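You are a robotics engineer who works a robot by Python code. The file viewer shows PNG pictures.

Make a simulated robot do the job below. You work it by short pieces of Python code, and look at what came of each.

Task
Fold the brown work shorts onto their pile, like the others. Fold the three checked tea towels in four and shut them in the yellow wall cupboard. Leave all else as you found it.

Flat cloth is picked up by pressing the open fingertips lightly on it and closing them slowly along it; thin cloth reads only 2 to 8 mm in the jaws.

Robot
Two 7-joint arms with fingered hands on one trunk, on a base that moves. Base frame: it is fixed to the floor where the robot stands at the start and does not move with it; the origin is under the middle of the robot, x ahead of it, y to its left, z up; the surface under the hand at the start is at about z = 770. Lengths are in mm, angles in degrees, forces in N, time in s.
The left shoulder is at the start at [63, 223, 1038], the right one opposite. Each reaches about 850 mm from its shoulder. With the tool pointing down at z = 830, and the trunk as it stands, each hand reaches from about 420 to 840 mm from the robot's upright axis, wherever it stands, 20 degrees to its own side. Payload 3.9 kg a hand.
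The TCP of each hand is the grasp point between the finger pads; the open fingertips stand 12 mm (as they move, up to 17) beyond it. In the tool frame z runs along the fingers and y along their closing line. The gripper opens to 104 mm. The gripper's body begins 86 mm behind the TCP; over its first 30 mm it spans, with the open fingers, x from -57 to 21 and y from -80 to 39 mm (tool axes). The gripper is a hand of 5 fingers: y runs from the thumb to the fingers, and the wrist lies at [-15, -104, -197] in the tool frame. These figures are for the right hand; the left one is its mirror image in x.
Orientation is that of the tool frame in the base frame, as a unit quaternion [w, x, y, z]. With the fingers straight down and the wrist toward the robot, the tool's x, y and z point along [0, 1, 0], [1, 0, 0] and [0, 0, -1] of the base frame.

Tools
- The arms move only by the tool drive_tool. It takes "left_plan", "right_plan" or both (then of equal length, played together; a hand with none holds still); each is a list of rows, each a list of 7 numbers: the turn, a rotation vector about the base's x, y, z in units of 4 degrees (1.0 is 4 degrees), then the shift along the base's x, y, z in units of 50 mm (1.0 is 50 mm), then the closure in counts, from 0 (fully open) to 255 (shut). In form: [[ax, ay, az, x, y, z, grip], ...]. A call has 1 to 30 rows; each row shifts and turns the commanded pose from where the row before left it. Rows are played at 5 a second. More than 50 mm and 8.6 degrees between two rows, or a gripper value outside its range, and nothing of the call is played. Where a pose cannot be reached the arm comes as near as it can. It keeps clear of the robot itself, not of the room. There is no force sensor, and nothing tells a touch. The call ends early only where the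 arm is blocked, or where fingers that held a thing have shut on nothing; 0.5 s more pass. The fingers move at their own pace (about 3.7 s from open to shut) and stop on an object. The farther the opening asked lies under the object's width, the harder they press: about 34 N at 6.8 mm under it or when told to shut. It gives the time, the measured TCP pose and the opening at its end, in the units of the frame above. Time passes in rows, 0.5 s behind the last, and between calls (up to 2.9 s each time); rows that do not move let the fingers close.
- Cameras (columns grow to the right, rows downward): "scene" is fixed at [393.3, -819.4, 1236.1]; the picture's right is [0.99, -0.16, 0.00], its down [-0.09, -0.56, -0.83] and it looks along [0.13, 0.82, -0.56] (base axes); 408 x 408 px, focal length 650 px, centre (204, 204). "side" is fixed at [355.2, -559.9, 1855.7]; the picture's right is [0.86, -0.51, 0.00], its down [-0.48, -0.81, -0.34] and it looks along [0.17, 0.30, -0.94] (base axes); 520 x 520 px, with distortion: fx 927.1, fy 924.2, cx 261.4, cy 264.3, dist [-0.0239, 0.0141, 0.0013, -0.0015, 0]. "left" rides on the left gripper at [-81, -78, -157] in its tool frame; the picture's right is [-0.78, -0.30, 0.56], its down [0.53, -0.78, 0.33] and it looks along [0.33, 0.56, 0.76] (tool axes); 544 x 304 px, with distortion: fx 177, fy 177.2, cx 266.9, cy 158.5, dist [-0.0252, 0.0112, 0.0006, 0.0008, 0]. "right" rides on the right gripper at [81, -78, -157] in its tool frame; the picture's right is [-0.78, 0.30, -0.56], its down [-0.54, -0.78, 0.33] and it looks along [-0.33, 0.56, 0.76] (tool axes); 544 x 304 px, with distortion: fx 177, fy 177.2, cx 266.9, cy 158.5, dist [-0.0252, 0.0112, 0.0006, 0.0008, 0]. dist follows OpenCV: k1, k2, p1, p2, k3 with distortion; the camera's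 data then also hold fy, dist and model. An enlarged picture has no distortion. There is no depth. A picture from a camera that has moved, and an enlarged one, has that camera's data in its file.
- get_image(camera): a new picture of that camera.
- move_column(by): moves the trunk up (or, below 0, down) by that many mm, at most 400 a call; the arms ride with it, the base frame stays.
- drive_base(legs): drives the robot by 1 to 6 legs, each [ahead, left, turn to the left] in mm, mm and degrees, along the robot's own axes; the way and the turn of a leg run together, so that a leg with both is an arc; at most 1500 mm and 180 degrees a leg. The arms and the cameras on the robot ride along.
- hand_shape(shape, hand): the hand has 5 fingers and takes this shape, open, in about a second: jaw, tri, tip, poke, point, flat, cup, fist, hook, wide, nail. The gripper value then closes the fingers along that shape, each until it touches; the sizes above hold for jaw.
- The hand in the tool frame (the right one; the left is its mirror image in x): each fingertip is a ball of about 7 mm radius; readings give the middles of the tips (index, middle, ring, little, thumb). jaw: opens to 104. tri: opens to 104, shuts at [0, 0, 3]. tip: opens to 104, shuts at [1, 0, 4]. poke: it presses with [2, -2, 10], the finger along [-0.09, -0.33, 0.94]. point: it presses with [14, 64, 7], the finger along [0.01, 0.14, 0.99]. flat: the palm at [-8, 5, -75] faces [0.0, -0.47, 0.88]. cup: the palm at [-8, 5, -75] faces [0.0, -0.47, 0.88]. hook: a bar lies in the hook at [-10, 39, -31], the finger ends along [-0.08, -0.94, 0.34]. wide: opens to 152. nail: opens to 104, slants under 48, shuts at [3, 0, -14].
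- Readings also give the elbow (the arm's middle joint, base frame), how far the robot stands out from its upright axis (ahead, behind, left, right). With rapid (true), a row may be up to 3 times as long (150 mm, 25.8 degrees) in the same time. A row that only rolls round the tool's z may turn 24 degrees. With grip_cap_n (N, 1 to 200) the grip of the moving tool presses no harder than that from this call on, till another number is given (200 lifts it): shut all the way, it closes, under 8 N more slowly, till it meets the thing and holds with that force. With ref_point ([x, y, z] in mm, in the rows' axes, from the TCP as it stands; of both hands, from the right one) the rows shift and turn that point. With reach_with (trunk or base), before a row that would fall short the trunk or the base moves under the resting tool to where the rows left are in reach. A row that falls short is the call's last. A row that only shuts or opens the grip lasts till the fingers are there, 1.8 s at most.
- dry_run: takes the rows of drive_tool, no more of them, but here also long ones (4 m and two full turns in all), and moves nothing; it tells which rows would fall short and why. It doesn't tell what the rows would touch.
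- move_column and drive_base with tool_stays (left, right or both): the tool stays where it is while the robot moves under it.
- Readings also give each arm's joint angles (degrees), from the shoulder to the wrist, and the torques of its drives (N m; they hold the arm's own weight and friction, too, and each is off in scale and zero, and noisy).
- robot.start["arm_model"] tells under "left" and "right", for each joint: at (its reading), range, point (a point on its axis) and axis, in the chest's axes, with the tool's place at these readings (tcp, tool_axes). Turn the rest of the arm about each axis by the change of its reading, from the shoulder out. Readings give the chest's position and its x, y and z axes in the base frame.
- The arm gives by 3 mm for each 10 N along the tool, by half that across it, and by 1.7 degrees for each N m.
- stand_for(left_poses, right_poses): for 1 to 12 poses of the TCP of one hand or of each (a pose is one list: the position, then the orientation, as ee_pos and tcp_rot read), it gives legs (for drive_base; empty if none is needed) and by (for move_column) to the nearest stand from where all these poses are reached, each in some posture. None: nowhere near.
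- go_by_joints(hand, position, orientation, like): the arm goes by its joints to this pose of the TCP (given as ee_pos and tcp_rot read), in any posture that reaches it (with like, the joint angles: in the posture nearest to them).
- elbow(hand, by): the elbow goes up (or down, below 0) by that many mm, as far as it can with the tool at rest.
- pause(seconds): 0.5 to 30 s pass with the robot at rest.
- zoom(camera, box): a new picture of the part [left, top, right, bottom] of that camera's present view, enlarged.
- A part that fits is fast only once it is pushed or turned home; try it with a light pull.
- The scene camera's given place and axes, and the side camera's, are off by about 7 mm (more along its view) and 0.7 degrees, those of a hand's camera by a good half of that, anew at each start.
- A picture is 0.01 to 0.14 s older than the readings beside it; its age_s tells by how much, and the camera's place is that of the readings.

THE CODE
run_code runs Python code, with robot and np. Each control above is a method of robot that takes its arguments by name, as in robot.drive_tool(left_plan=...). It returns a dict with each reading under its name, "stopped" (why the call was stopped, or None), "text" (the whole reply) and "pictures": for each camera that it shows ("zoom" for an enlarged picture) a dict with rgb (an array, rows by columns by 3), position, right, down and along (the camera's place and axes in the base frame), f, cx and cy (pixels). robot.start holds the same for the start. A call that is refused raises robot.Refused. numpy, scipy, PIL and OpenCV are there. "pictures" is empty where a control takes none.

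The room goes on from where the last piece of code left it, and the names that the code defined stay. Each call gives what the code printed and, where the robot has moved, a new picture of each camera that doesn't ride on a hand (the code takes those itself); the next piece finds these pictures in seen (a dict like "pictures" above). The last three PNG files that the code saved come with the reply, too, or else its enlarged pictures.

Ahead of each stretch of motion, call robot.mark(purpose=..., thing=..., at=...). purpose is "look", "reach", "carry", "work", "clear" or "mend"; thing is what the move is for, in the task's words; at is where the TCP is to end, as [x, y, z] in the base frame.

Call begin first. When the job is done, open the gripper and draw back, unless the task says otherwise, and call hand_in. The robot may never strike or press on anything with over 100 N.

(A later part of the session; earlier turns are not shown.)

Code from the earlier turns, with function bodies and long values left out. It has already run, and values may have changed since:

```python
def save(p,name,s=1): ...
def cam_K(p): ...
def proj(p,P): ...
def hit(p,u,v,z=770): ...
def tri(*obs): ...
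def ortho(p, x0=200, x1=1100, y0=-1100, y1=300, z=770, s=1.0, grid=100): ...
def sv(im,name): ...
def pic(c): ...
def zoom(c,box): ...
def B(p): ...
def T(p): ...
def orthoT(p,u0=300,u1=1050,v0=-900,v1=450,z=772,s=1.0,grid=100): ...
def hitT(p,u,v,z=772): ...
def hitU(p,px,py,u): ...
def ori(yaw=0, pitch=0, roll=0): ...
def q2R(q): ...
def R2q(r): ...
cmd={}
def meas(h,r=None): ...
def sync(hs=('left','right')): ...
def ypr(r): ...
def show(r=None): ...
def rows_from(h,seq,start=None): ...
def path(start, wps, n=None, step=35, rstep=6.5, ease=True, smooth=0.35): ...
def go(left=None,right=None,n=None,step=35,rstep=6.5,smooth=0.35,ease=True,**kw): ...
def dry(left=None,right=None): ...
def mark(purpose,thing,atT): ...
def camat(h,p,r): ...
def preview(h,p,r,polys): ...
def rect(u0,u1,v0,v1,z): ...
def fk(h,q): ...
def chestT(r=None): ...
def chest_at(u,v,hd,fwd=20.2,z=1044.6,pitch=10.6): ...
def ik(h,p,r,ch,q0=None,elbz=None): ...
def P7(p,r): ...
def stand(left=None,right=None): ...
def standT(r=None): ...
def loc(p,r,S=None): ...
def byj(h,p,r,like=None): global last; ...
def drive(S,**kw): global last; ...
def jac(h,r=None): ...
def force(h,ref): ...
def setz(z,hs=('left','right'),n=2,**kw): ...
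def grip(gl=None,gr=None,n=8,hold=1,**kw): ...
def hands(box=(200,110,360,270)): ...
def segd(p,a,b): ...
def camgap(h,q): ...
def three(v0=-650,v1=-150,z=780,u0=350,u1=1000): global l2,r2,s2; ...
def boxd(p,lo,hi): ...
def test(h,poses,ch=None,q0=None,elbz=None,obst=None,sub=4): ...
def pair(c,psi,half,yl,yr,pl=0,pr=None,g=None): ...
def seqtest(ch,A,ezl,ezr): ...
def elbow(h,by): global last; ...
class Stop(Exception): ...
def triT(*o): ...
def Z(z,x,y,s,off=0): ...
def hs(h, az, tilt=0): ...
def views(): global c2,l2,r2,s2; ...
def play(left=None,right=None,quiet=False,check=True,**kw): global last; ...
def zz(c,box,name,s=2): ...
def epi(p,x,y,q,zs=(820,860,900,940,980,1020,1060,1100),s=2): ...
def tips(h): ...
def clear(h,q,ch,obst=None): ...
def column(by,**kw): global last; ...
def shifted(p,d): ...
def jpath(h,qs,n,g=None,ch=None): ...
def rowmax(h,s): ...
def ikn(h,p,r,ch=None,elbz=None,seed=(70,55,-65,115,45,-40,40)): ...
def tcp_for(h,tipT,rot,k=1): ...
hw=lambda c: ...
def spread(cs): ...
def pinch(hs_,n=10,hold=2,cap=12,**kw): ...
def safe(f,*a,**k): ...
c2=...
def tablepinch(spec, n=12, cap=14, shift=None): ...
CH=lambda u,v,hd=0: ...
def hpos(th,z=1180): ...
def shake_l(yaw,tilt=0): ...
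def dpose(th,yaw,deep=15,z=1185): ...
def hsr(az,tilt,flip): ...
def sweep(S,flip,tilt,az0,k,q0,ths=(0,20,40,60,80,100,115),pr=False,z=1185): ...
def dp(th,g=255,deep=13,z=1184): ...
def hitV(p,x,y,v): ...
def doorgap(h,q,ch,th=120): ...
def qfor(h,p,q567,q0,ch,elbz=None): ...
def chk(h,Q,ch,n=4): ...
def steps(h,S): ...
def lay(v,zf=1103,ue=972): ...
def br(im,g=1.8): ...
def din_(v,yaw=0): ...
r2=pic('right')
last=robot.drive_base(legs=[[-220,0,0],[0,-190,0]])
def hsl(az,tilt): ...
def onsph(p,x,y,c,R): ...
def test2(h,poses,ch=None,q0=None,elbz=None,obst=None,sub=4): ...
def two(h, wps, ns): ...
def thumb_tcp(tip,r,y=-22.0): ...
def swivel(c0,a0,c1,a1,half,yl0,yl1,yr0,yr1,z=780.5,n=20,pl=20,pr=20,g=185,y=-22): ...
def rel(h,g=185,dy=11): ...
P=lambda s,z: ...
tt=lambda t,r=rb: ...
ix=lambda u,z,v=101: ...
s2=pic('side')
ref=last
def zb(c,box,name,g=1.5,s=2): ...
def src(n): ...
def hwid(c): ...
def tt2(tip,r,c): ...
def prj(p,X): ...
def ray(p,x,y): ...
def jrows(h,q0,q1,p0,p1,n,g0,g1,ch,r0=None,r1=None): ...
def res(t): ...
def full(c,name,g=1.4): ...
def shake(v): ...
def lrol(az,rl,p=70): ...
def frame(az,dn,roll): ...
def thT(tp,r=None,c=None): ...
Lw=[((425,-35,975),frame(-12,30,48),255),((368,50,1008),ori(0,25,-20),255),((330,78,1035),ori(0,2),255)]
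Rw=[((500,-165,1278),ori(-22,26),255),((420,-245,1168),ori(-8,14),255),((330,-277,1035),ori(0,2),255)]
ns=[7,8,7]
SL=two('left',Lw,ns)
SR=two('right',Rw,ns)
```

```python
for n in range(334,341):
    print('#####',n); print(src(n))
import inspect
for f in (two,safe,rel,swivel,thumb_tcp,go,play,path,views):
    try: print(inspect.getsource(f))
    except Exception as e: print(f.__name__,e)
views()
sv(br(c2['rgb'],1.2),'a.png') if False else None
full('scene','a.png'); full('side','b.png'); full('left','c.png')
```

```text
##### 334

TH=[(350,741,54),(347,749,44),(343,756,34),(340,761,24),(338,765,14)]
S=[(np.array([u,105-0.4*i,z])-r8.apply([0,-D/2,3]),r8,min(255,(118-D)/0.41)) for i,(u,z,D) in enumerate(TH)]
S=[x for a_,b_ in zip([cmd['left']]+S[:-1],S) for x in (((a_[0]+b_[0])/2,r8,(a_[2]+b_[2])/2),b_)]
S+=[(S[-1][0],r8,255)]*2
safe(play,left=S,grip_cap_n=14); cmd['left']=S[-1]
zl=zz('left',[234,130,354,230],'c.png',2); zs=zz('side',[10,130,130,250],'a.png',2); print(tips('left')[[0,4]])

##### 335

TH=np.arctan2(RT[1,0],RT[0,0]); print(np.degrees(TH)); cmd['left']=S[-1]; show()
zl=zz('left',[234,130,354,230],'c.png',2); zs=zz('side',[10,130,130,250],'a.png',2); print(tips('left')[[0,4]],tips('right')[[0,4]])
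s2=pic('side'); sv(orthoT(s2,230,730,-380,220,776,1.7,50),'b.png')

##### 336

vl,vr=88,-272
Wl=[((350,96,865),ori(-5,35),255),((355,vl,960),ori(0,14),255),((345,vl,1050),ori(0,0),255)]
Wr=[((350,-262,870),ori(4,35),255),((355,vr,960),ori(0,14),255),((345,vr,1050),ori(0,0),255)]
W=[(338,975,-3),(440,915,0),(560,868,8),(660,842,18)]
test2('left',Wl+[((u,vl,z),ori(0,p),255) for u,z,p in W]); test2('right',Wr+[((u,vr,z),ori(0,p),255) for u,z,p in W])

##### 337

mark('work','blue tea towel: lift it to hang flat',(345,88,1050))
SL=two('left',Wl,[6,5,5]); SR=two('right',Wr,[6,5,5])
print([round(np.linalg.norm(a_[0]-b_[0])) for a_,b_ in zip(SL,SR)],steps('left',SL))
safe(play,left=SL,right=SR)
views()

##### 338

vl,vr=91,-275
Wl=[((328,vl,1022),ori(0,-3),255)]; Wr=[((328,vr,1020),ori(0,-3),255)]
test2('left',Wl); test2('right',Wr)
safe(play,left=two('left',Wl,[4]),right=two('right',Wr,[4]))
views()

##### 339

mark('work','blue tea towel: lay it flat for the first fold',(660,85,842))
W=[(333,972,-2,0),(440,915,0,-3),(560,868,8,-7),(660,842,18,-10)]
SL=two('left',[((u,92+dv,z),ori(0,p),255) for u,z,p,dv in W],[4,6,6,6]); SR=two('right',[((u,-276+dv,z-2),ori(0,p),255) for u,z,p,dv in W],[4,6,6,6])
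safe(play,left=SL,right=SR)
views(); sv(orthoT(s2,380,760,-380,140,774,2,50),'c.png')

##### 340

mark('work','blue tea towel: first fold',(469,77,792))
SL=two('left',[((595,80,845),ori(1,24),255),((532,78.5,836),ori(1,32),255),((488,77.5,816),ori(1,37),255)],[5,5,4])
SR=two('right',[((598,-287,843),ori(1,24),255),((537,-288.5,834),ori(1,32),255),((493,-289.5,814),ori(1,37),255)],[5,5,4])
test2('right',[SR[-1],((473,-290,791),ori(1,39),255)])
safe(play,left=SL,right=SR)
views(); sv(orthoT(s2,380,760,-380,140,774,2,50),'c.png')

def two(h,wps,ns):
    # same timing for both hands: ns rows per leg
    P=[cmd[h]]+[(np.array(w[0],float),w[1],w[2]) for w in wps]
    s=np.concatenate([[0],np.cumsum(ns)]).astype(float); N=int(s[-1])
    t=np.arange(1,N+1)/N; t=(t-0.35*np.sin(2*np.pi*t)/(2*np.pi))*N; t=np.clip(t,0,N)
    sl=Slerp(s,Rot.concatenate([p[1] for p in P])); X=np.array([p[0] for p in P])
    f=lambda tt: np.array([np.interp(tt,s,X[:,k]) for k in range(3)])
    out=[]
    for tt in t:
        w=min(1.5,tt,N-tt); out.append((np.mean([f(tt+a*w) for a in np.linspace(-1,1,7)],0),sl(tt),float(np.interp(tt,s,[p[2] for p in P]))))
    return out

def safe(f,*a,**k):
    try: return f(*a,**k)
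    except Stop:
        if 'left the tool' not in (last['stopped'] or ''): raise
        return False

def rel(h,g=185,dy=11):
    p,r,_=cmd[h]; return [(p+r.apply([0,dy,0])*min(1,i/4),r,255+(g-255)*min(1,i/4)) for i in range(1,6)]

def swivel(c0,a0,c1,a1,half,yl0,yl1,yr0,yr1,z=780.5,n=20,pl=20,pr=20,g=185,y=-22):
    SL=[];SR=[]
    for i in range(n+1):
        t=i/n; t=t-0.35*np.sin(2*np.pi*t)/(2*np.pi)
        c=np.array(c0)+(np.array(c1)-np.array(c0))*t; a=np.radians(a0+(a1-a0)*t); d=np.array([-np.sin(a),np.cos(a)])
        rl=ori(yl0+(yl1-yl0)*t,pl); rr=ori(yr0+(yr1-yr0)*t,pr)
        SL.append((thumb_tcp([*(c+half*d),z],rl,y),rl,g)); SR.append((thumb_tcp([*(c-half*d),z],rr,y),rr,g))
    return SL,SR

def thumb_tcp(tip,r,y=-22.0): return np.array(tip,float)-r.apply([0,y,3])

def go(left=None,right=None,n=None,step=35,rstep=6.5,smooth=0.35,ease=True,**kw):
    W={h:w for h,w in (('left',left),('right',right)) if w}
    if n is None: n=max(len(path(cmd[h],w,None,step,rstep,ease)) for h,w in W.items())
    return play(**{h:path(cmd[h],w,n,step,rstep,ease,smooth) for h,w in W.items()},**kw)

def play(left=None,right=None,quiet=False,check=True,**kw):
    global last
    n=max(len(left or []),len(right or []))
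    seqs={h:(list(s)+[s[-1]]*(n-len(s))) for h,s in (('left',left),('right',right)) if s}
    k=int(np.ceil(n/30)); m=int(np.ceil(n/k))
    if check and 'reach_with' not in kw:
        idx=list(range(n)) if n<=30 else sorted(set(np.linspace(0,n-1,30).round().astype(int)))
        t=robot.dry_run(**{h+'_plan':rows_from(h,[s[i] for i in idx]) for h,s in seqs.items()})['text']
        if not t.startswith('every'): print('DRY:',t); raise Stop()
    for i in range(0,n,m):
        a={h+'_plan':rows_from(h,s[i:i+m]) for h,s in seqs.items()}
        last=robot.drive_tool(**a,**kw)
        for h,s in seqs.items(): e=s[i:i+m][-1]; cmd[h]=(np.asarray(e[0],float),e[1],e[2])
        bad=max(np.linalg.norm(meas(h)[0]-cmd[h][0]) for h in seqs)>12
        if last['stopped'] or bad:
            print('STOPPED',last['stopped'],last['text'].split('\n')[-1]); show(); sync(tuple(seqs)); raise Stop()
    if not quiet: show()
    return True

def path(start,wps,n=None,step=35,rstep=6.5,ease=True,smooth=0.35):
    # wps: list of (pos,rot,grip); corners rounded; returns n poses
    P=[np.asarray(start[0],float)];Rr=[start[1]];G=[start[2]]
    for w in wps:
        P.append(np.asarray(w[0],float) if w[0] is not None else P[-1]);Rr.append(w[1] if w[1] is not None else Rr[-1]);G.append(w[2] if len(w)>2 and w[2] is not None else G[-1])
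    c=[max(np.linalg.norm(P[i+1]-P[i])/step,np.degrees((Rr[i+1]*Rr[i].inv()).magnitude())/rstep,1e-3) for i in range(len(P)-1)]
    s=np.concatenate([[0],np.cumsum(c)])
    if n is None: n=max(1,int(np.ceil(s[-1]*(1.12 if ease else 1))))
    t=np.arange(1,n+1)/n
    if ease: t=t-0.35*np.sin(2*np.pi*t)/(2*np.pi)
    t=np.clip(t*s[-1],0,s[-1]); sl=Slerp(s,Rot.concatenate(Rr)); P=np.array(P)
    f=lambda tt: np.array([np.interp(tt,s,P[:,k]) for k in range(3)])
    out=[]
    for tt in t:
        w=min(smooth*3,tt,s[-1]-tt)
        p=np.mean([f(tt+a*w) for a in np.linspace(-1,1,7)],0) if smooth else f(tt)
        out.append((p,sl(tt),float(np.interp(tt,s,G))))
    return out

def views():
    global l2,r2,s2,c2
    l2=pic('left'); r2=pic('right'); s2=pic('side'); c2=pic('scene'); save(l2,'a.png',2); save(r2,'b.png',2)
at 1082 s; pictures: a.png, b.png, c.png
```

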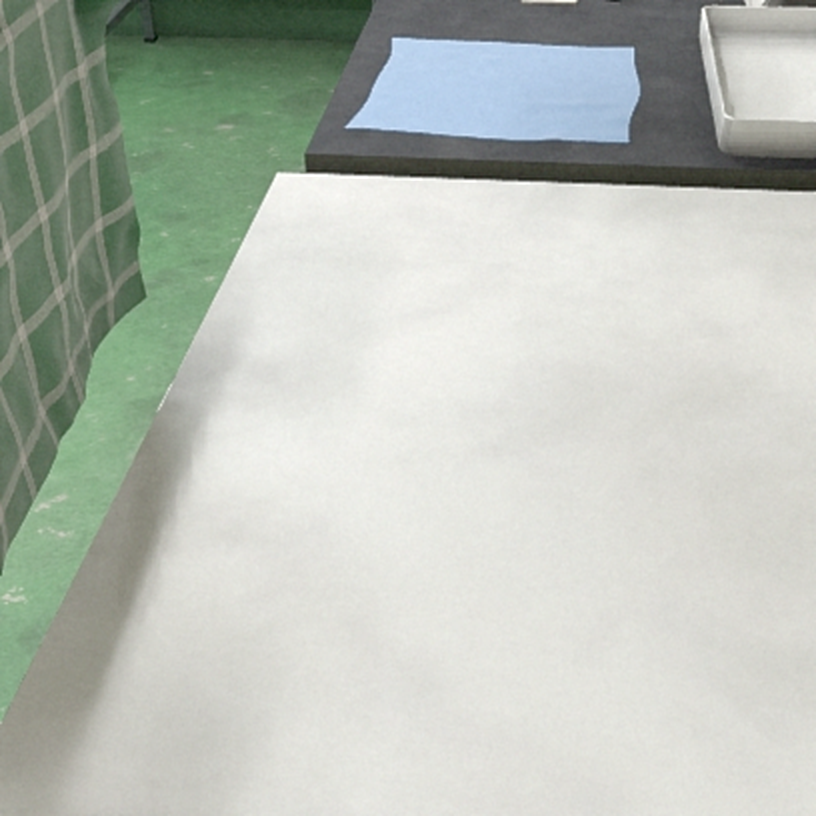

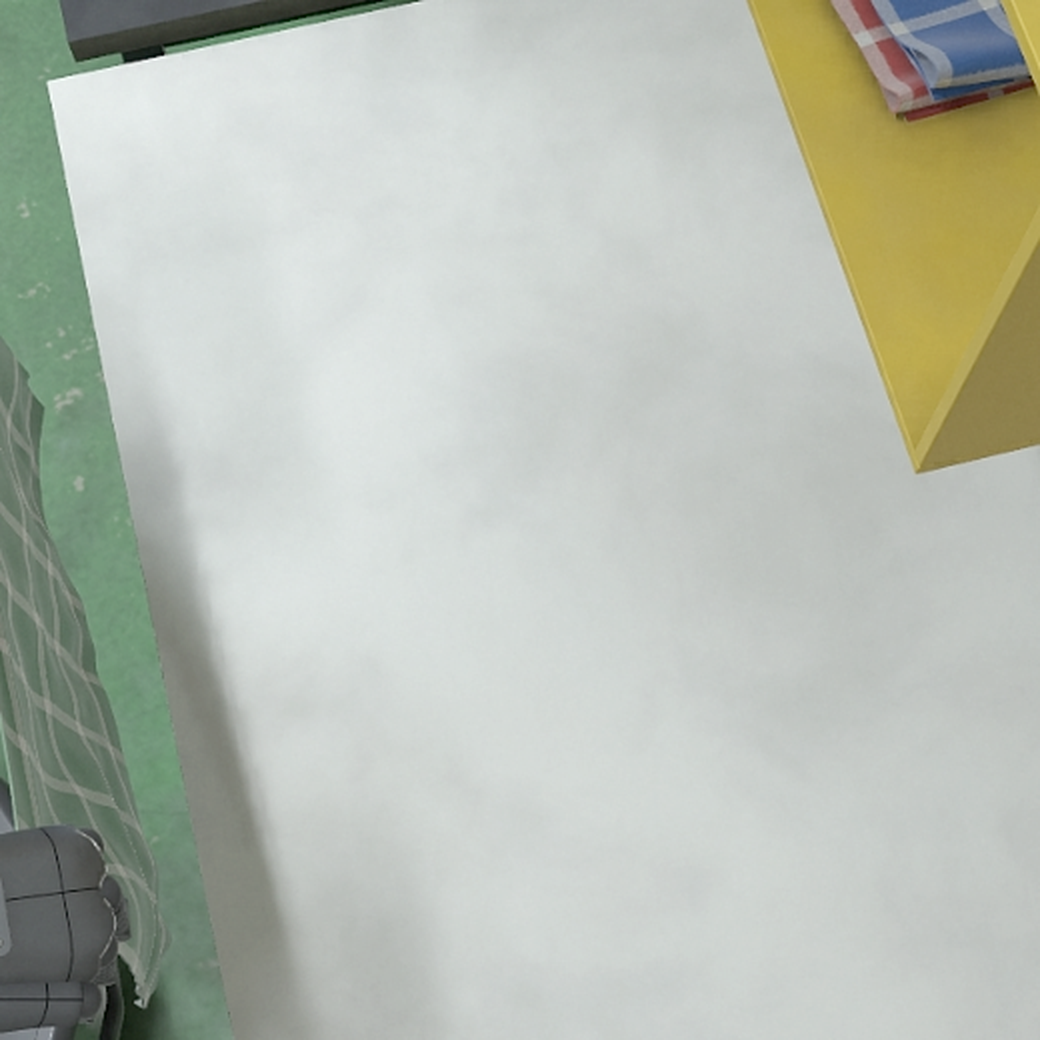

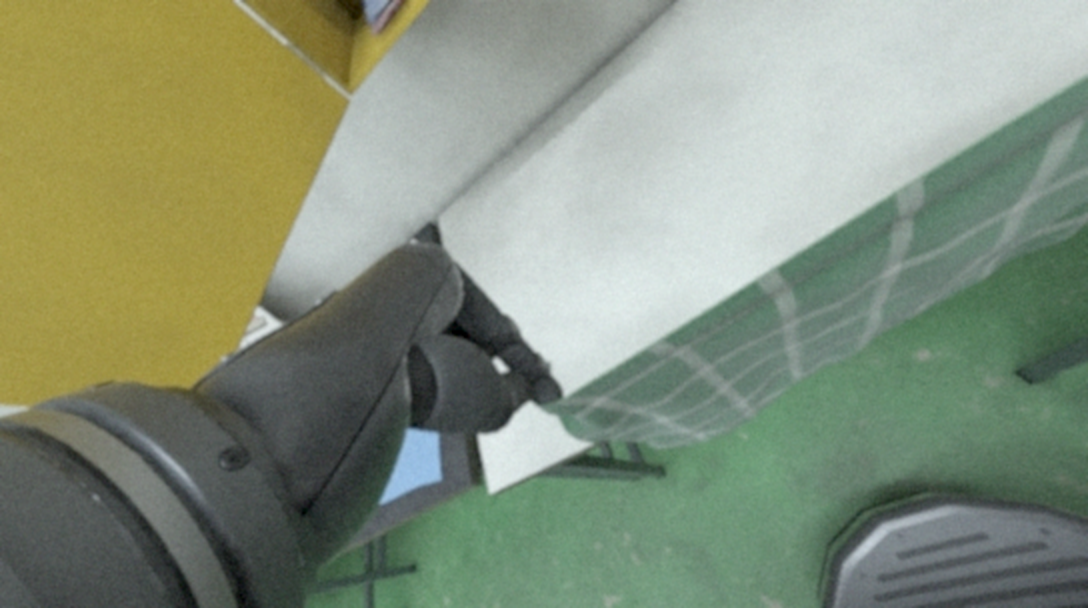

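```python
mark('work','green tea towel: lay it flat for the first fold',(660,74,842))
for h in ('left','right'): cmd[h]=(cmd[h][0],cmd[h][1],255)
W=[(333,972,-2),(440,915,0),(560,868,8),(660,842,18)]
SL=two('left',[((u,75,z),ori(0,p),255) for u,z,p in W],[4,6,6,6]); SR=two('right',[((u,-274,z-1),ori(0,p),255) for u,z,p in W],[4,6,6,6])
print(steps('left',SL),steps('right',SR))
test2('left',SL[::4]+[SL[-1]]); test2('right',SR[::4]+[SR[-1]])
```

```text
(np.float64(1.8), np.float64(28.8)) (np.float64(1.8), np.float64(28.8))
   l [ 330.   78. 1025.] e 0.0 q [ 73.  57. -61. 133.  55. -93.  67.] elb [ 122.  366. 1133.] cam 107 cup/table [372 301] door 199
   l [339.  75. 977.] e 0.0 q [ 68.  56. -65. 129.  50. -89.  67.] elb [ 121.  362. 1115.] cam 107 cup/table [359 253] door 196
   l [410.  75. 931.] e 0.0 q [ 66.  50. -68. 114.  44. -79.  61.] elb [ 140.  340. 1094.] cam 107 cup/table [294 204] door 168
   l [513.  75. 886.] e 0.0 q [ 65.  40. -70.  91.  37. -64.  54.] elb [ 172.  297. 1073.] cam 107 cup/table [218 158] door 139
   l [597.  75. 858.] e 0.0 q [ 65.  30. -71.  68.  32. -49.  50.] elb [ 199.  249. 1060.] cam 107 cup/table [172 126] door 137
   l [649.  75. 845.] e 0.0 q [ 66.  22. -71.  50.  29. -36.  48.] elb [ 217.  206. 1057.] cam 107 cup/table [152 109] door 137
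   l [660.  75. 842.] e 0.0 q [ 66.  20. -71.  46.  29. -33.  47.] elb [ 222.  194. 1058.] cam 107 cup/table [149 106] door 136
   r [ 330. -277. 1025.] e 0.0 q [ 94.  51. -86. 132.  58. -87.  81.] elb [ 155. -587. 1200.] cam 107 cup/table [384 294] door 509
   r [ 339. -274.  977.] e 0.0 q [ 89.  50. -90. 128.  53. -83.  81.] elb [ 160. -582. 1179.] cam 107 cup/table [370 252] door 498
   r [ 410. -274.  930.] e 0.0 q [ 85.  45. -92. 113.  47. -73.  75.] elb [ 178. -561. 1157.] cam 107 cup/table [308 203] door 464
   r [ 513. -274.  885.] e 0.0 q [ 80.  36. -94.  89.  41. -59.  70.] elb [ 205. -520. 1132.] cam 107 cup/table [236 157] door 424
   r [ 597. -274.  857.] e 0.0 q [ 77.  26. -94.  67.  36. -45.  67.] elb [ 226. -471. 1109.] cam 107 cup/table [193 125] door 399
   r [ 649. -274.  844.] e 0.0 q [ 75.  18. -94.  48.  34. -34.  65.] elb [ 237. -425. 1094.] cam 107 cup/table [175 108] door 386
   r [ 660. -274.  841.] e 0.0 q [ 74.  15. -94.  43.  34. -31.  64.] elb [ 240. -412. 1091.] cam 107 cup/table [173 104] door 384
at 1082 s; pictures: none, as the robot has not moved
```

```python
safe(play,left=SL,right=SR)
views(); sv(orthoT(s2,380,760,-380,140,774,2,50),'c.png'); print(tips('left')[[0,4]],tips('right')[[0,4]])
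```

```text
t 1087.6 stopped: None
  left [659.6  75.9 841.5] ypr [-0.3 17.9  0.1] w 0.0 err [-0.4  0.9 -0.5] elb [ 218.1  196.2 1056. ] q [ 65.5  20.6 -69.6  47.1  28.3 -34.   46. ]
  right [ 660.5 -275.8  841.3] ypr [ 0.1 17.7 -0.1] w 0.0 err [ 0.5 -1.8  0.3] elb [ 238.4 -418.3 1089. ] q [ 74.   16.  -91.8  44.6  32.9 -32.3  63. ]
  base [ -85.5 -122.4] 0.1 chest [-103.  -123.4 1188.4] trunk [-303.0, 89.0]
[[648.8  72.1 839.8]
 [662.9  82.8 843.2]] [[ 660.5 -272.9  838.5]
 [ 657.8 -283.7  838.2]]
at 1088 s; pictures: scene, side, a.png, b.png, c.png
```

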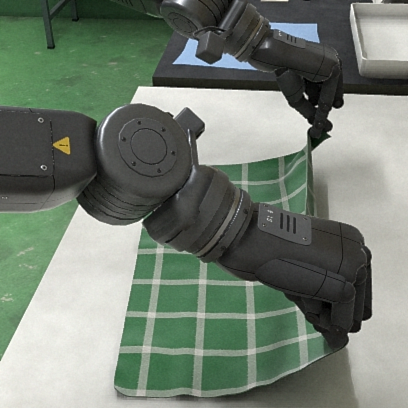

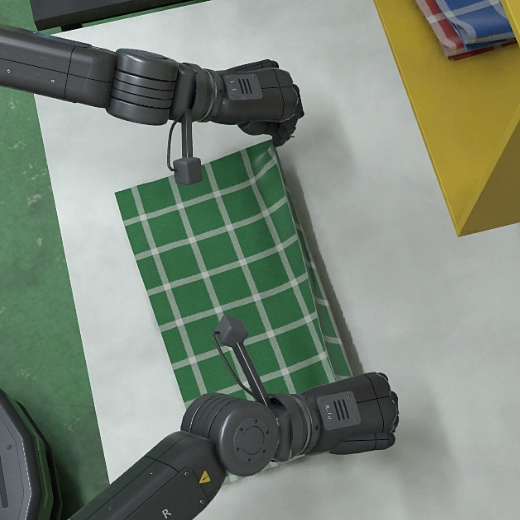

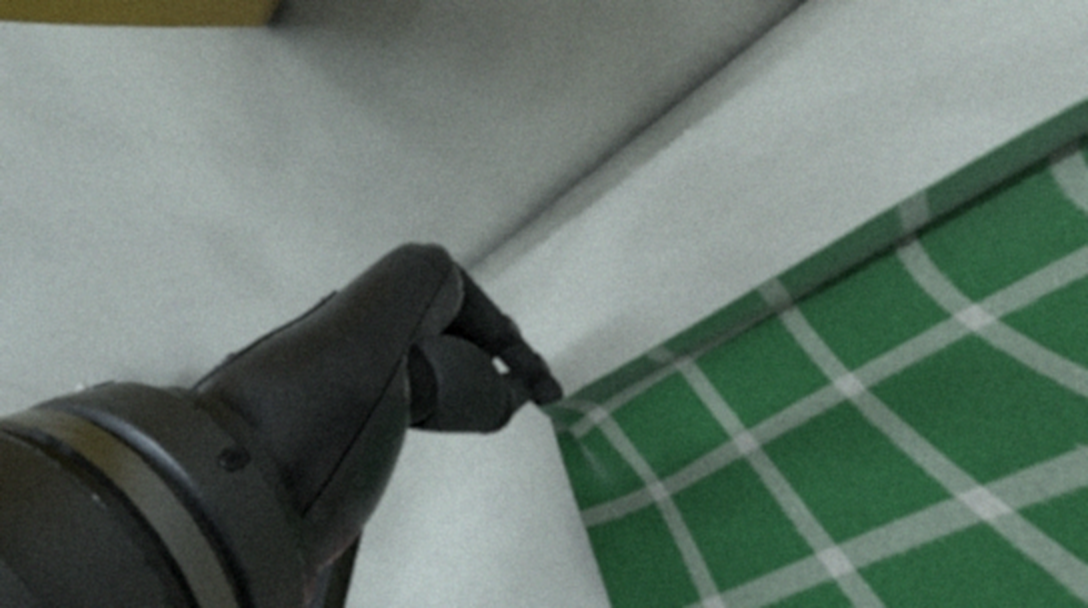

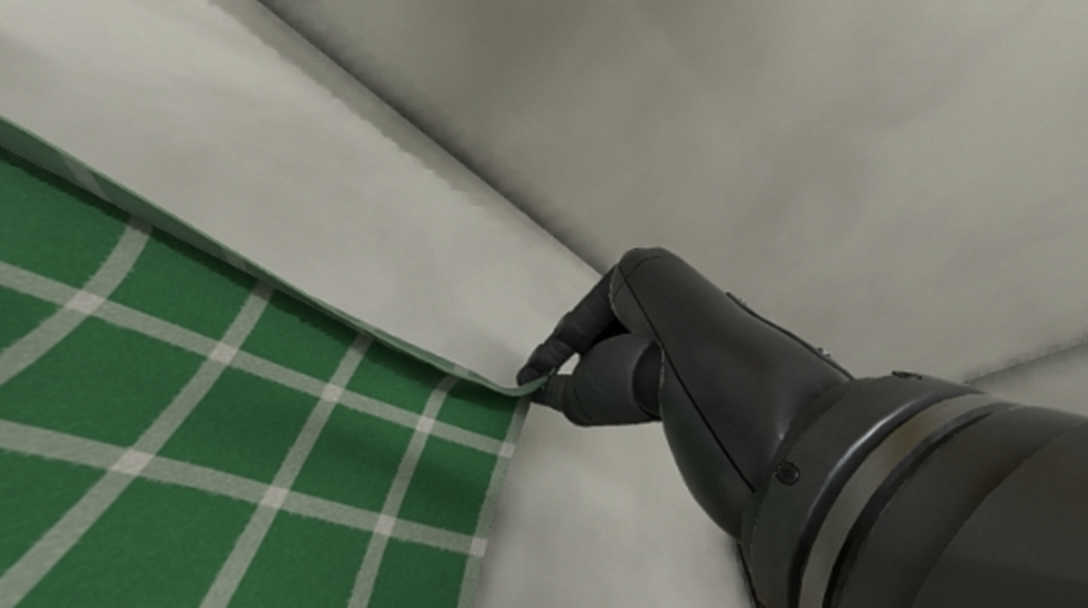

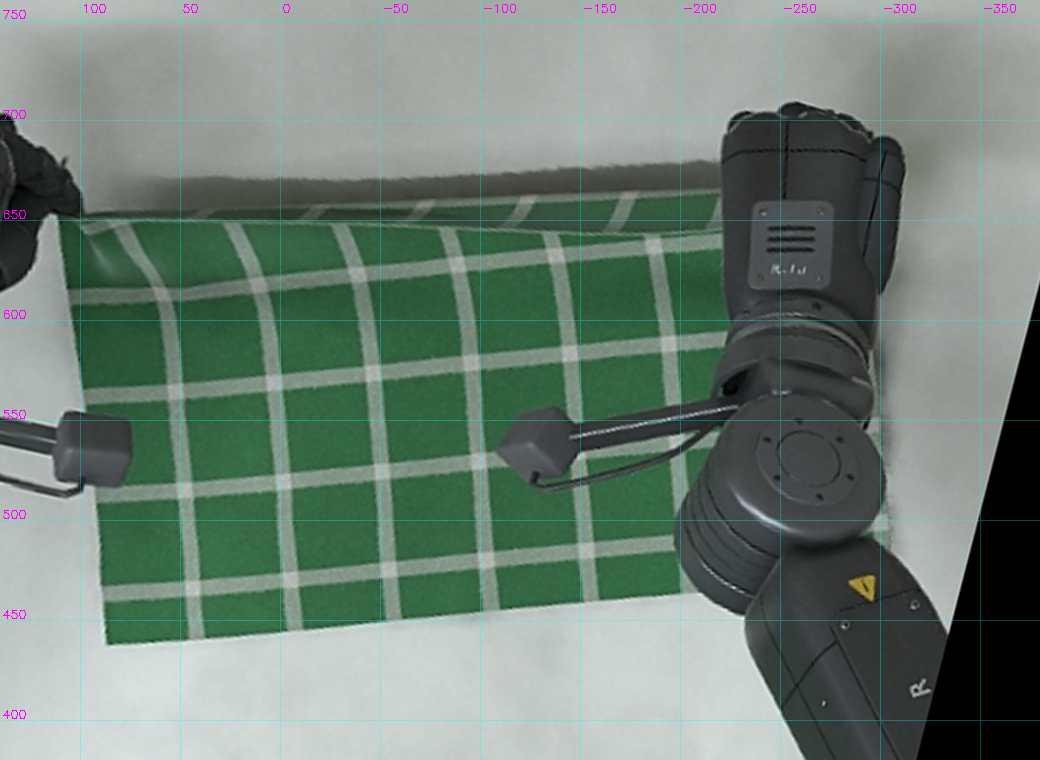

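```python
zr=zz('right',[200,140,320,260],'a.png',2)
zc=zz('scene',[90,270,390,408],'b.png',2)
zl=zz('left',[230,140,350,260],'c.png',2)
for x,y in ((484/2,547/2),): print(hitT(r2,x,y,774), hitT(r2,x,y,780))
```

```text
[ 602.  -304.7  774. ] [ 600.  -301.3  780. ]
at 1089 s; pictures: a.png, b.png, c.png
```

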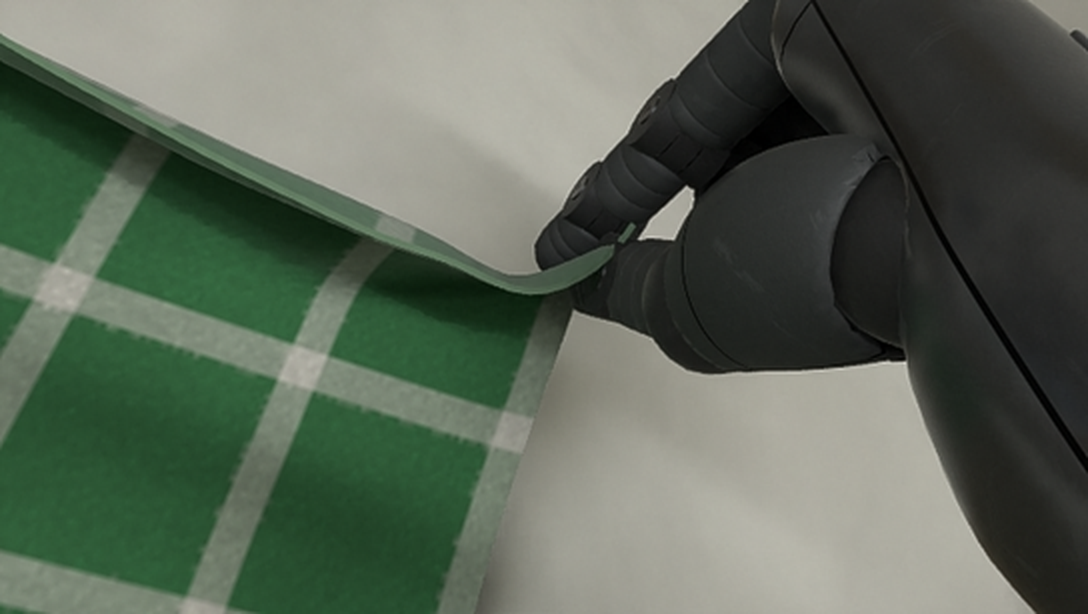

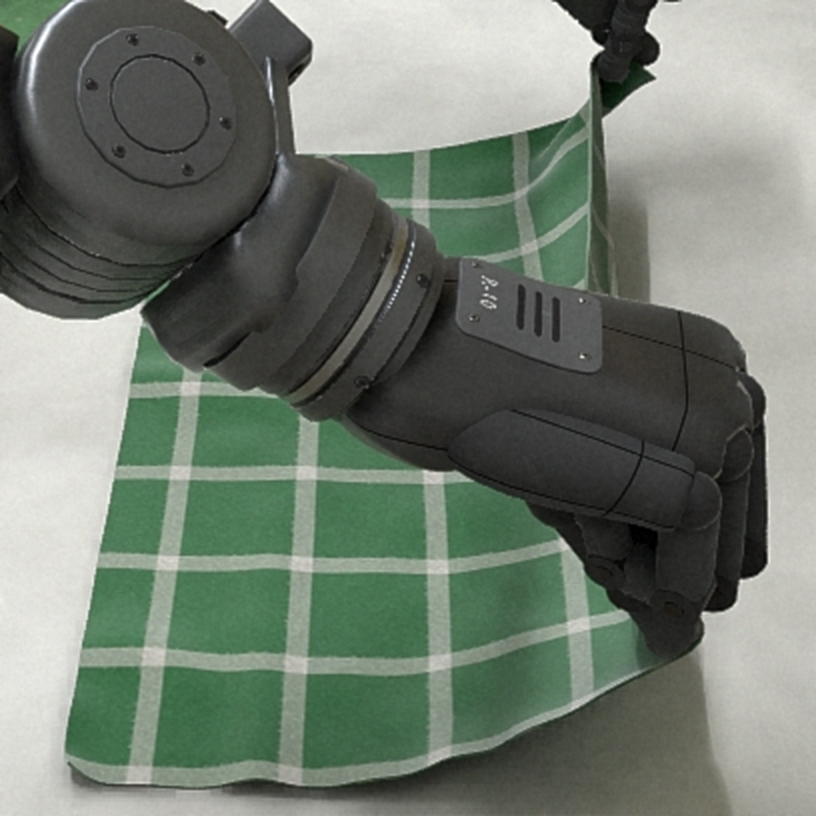

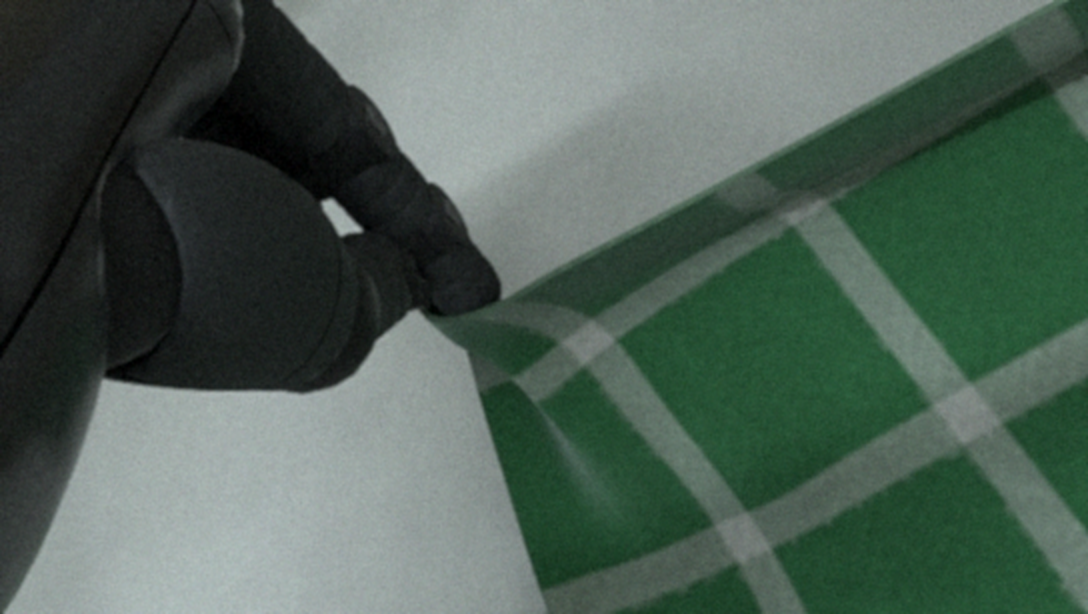

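```python
mark('work','green tea towel: first fold',(452,54,791))
SL=two('left',[((580,65.5,848),ori(3,24),255),((515,60,838),ori(5,32),255),((470.5,56,816),ori(5,37),255)],[5,5,4])
SR=two('right',[((610,-279.5,842),ori(3,24),255),((560,-284,833),ori(5,32),255),((522.5,-287,813),ori(5,37),255)],[5,5,4])
test2('left',[SL[-1],((452,54,791),ori(5,40),255)]); test2('right',[SR[-1],((504,-289,790),ori(5,40),255)])
safe(play,left=SL,right=SR)
views(); sv(orthoT(s2,380,760,-380,140,774,2,50),'c.png')
```

```text
l [470.  56. 816.] e 0.0 q [ 30.  37. -60. 100. -32. -58.  86.] elb [ 76. 284. 953.] cam 107 cup/table [195  60] door 167
   l [452.  54. 791.] e 0.0 q [ 26.  36. -61.  99. -42. -57.  93.] elb [ 58. 280. 940.] cam 107 cup/table [354  31] door 268
   r [ 522. -287.  813.] e 0.0 q [ 49.  39. -80.  89. -28. -45.  99.] elb [ 135. -535. 1010.] cam 107 cup/table [206  57] door 416
   r [ 504. -289.  790.] e 0.0 q [ 44.  39. -80.  88. -39. -46. 107.] elb [ 119. -534.  993.] cam 107 cup/table [329  30] door 521
t 1092.4 stopped: None
  left [469.7  56.3 816.2] ypr [ 5.  36.7  0.2] w 0.0 err [-0.8  0.3  0.2] elb [ 85.9 290.2 969. ] q [ 34.6  38.9 -66.2 100.5 -30.1 -59.6  89.7]
  right [ 522.5 -287.5  813.7] ypr [ 5.1 37.1  0.1] w 0.0 err [ 0.  -0.5  0.7] elb [ 139.5 -537.4 1017. ] q [ 51.6  38.8 -83.5  88.7 -27.5 -46.  101.4]
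  base [ -85.5 -122.4] 0.1 chest [-105.1 -123.8 1188.5] trunk [-303.0, 89.0]
at 1092 s; pictures: scene, side, a.png, b.png, c.png
```

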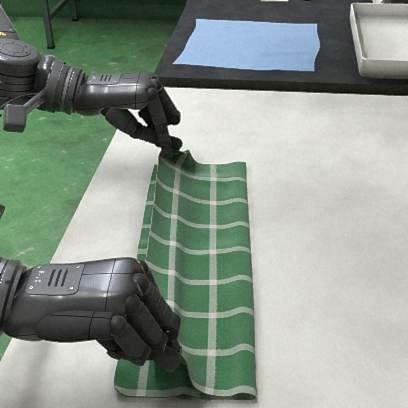

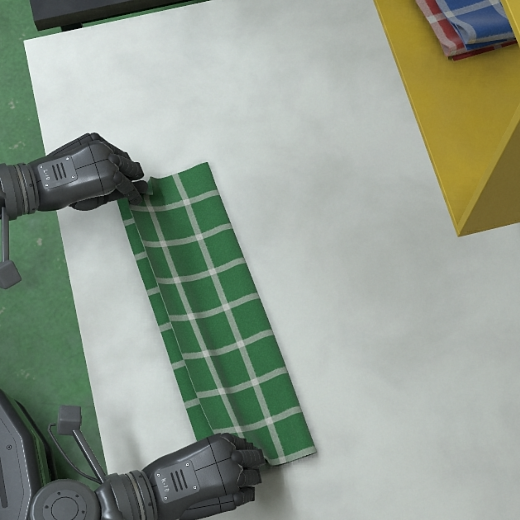

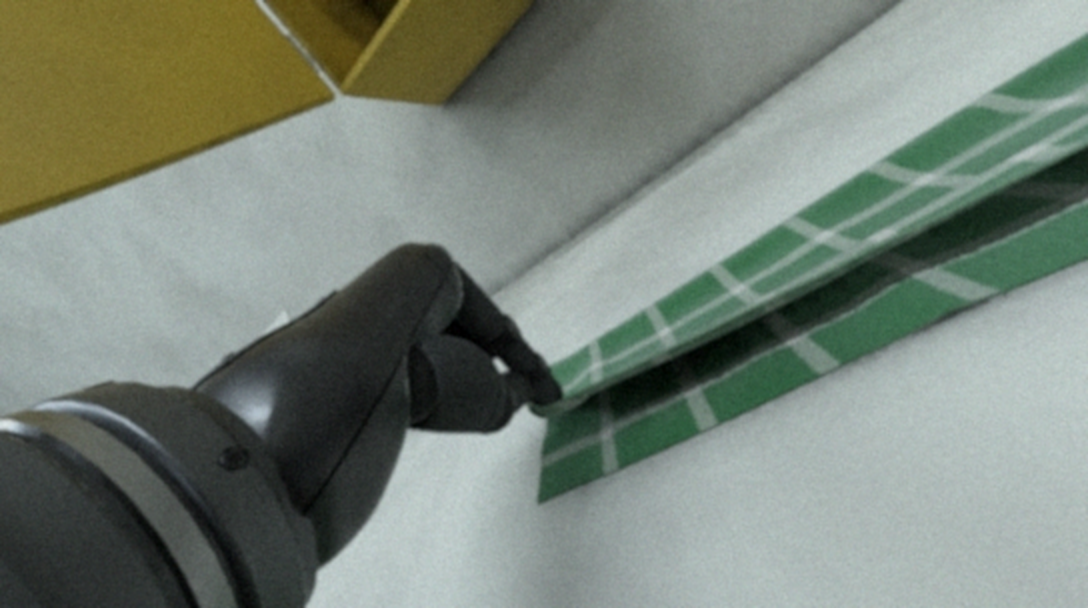

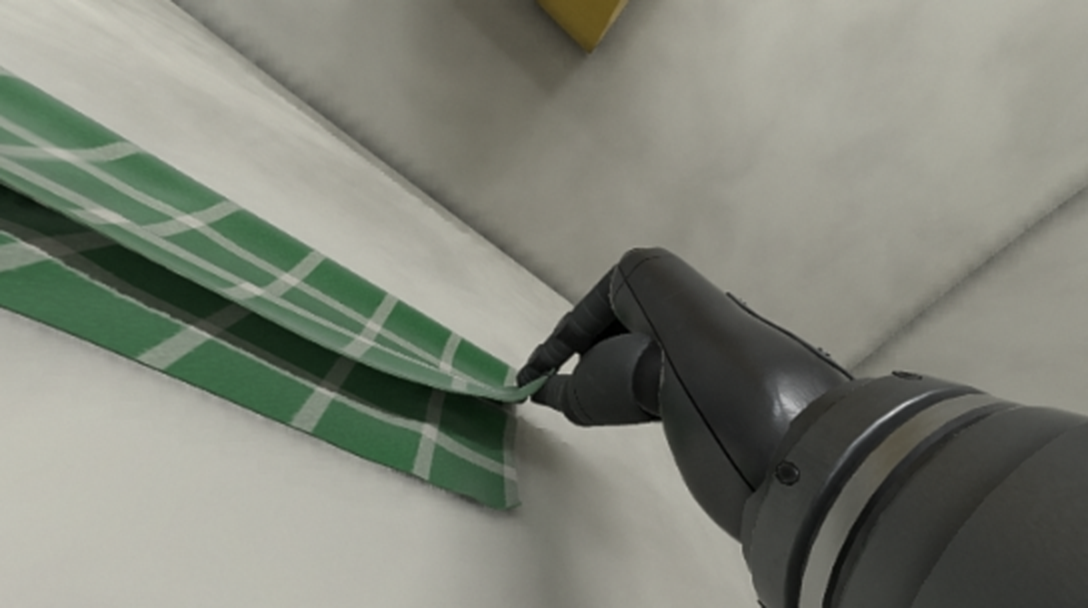

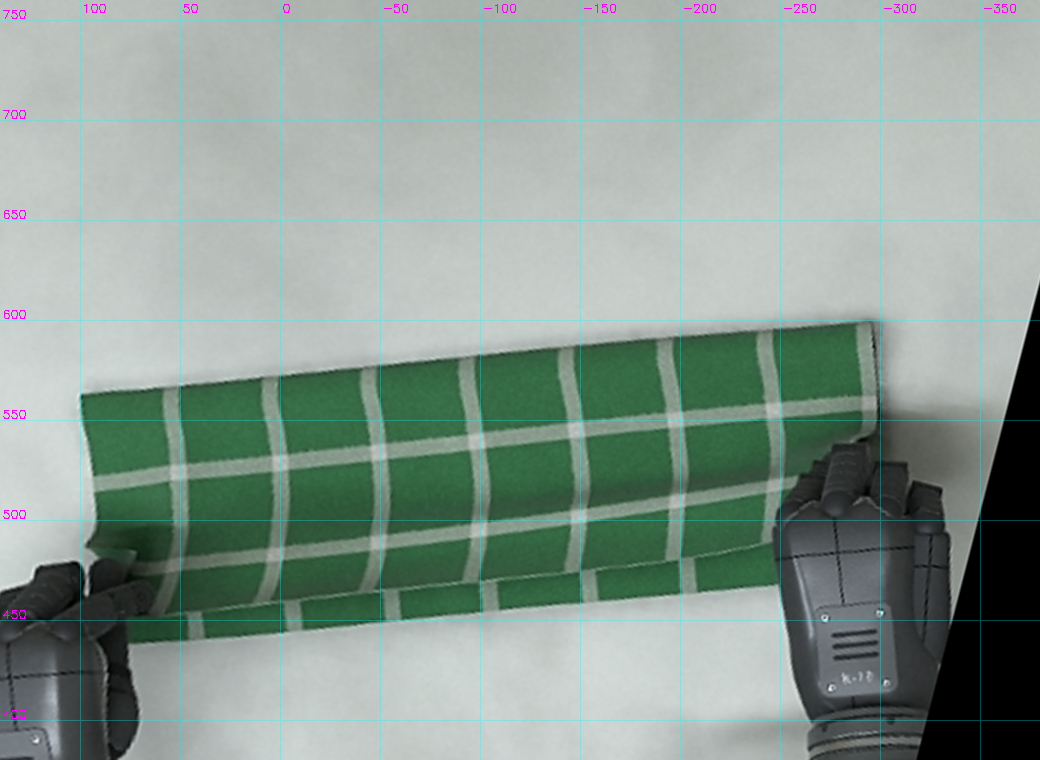

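```python
zs=zz('side',[105,150,195,240],'a.png',2); zc=zz('scene',[130,115,220,205],'b.png',2); zc2=zz('scene',[110,300,220,408],'c.png',2); print(tips('left'))
```

```text
[[460.4  51.5 811.1]
 [431.8  61.5 862.4]
 [425.9  77.2 865.8]
 [419.4  88.3 870.1]
 [471.6  63.4 818.9]]
at 1092 s; pictures: a.png, b.png, c.png
```

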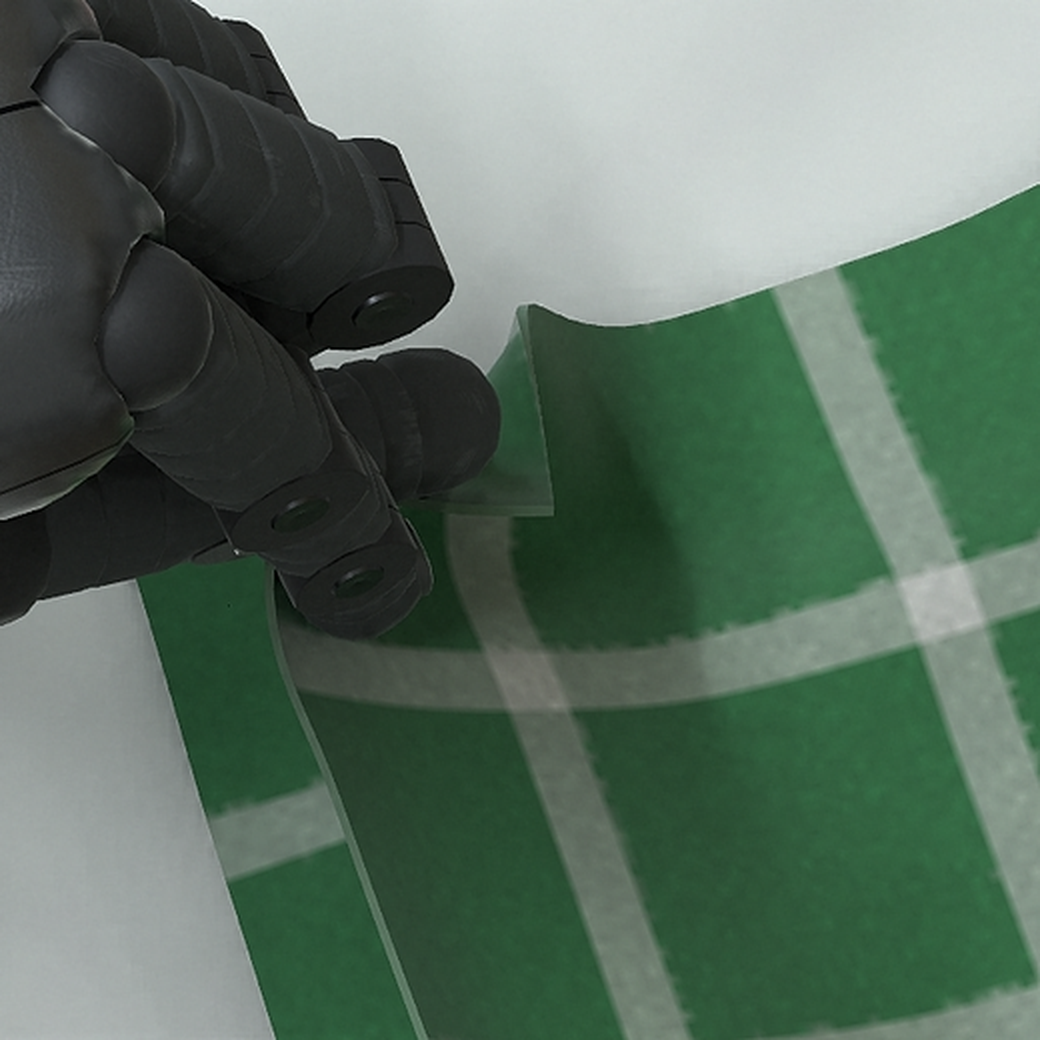

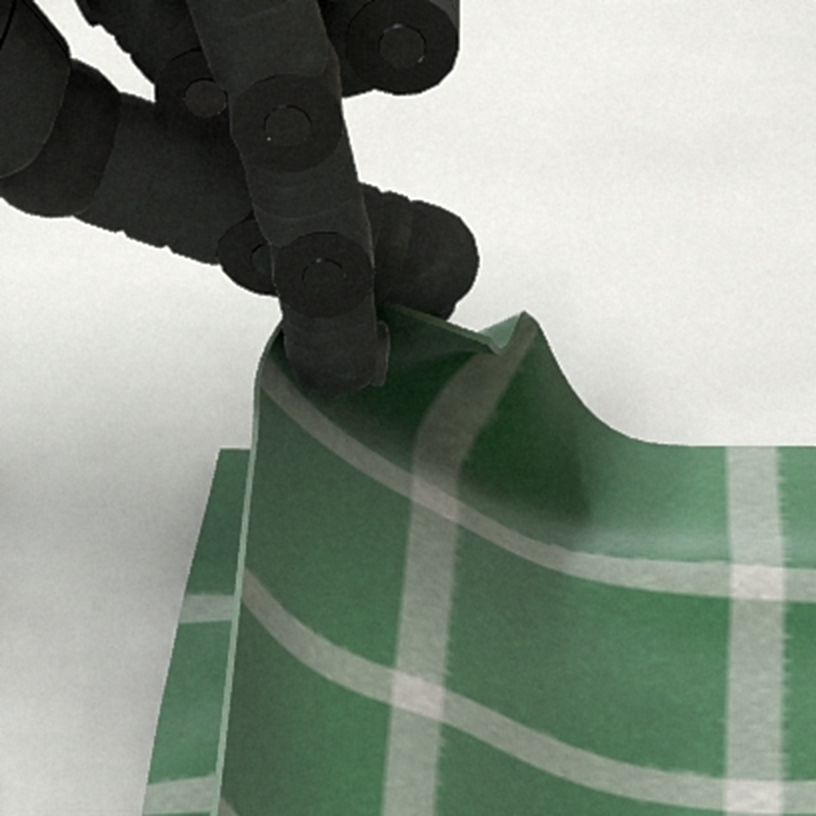

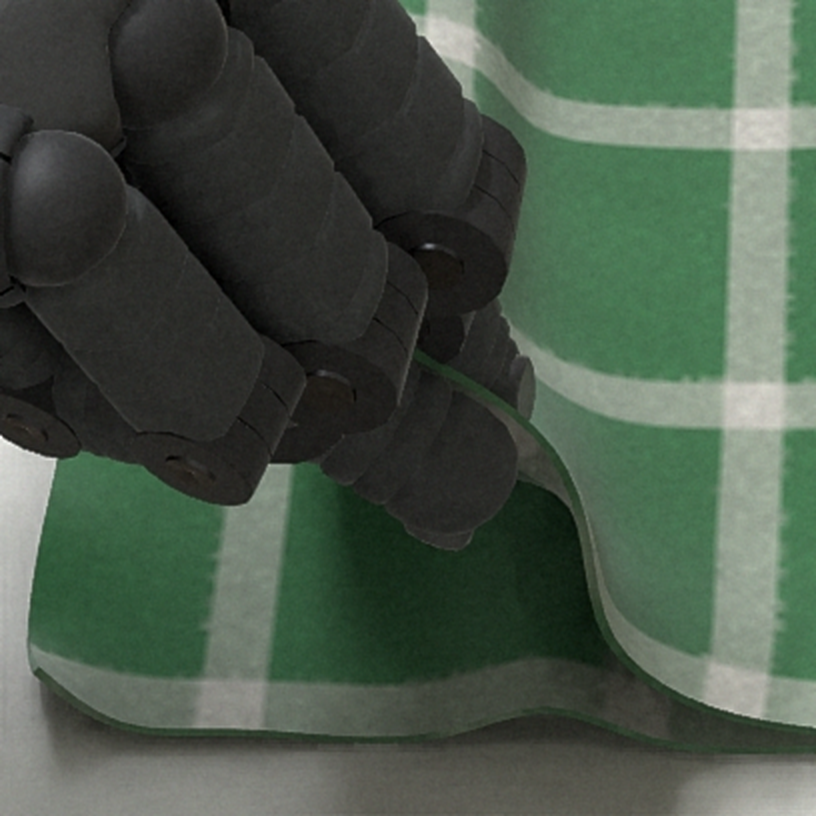

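```python
SL=two('left',[((455,54.8,792),ori(5,40),255)],[5]); SR=two('right',[((503,-289,790),ori(5,40),255)],[5])
safe(play,left=SL,right=SR)
views(); sv(orthoT(s2,380,760,-380,140,778,2,50),'c.png')
```

```text
t 1093.9 stopped: None
  left [454.3  55.3 791.8] ypr [ 5.  39.9  0.1] w 0.0 err [-0.7  0.5 -0.2] elb [ 69.6 285.5 953. ] q [ 30.1  37.9 -66.7  98.3 -40.2 -59.1  96. ]
  right [ 503.5 -289.4  790.9] ypr [ 5.1 39.8  0.2] w 0.0 err [ 0.5 -0.4  0.9] elb [ 124.9 -537.4 1002. ] q [ 47.3  39.  -83.9  88.4 -37.4 -47.6 108.3]
  base [ -85.5 -122.4] 0.1 chest [-105.1 -123.8 1187.8] trunk [-303.0, 89.0]
at 1094 s; pictures: scene, side, a.png, b.png, c.png
```

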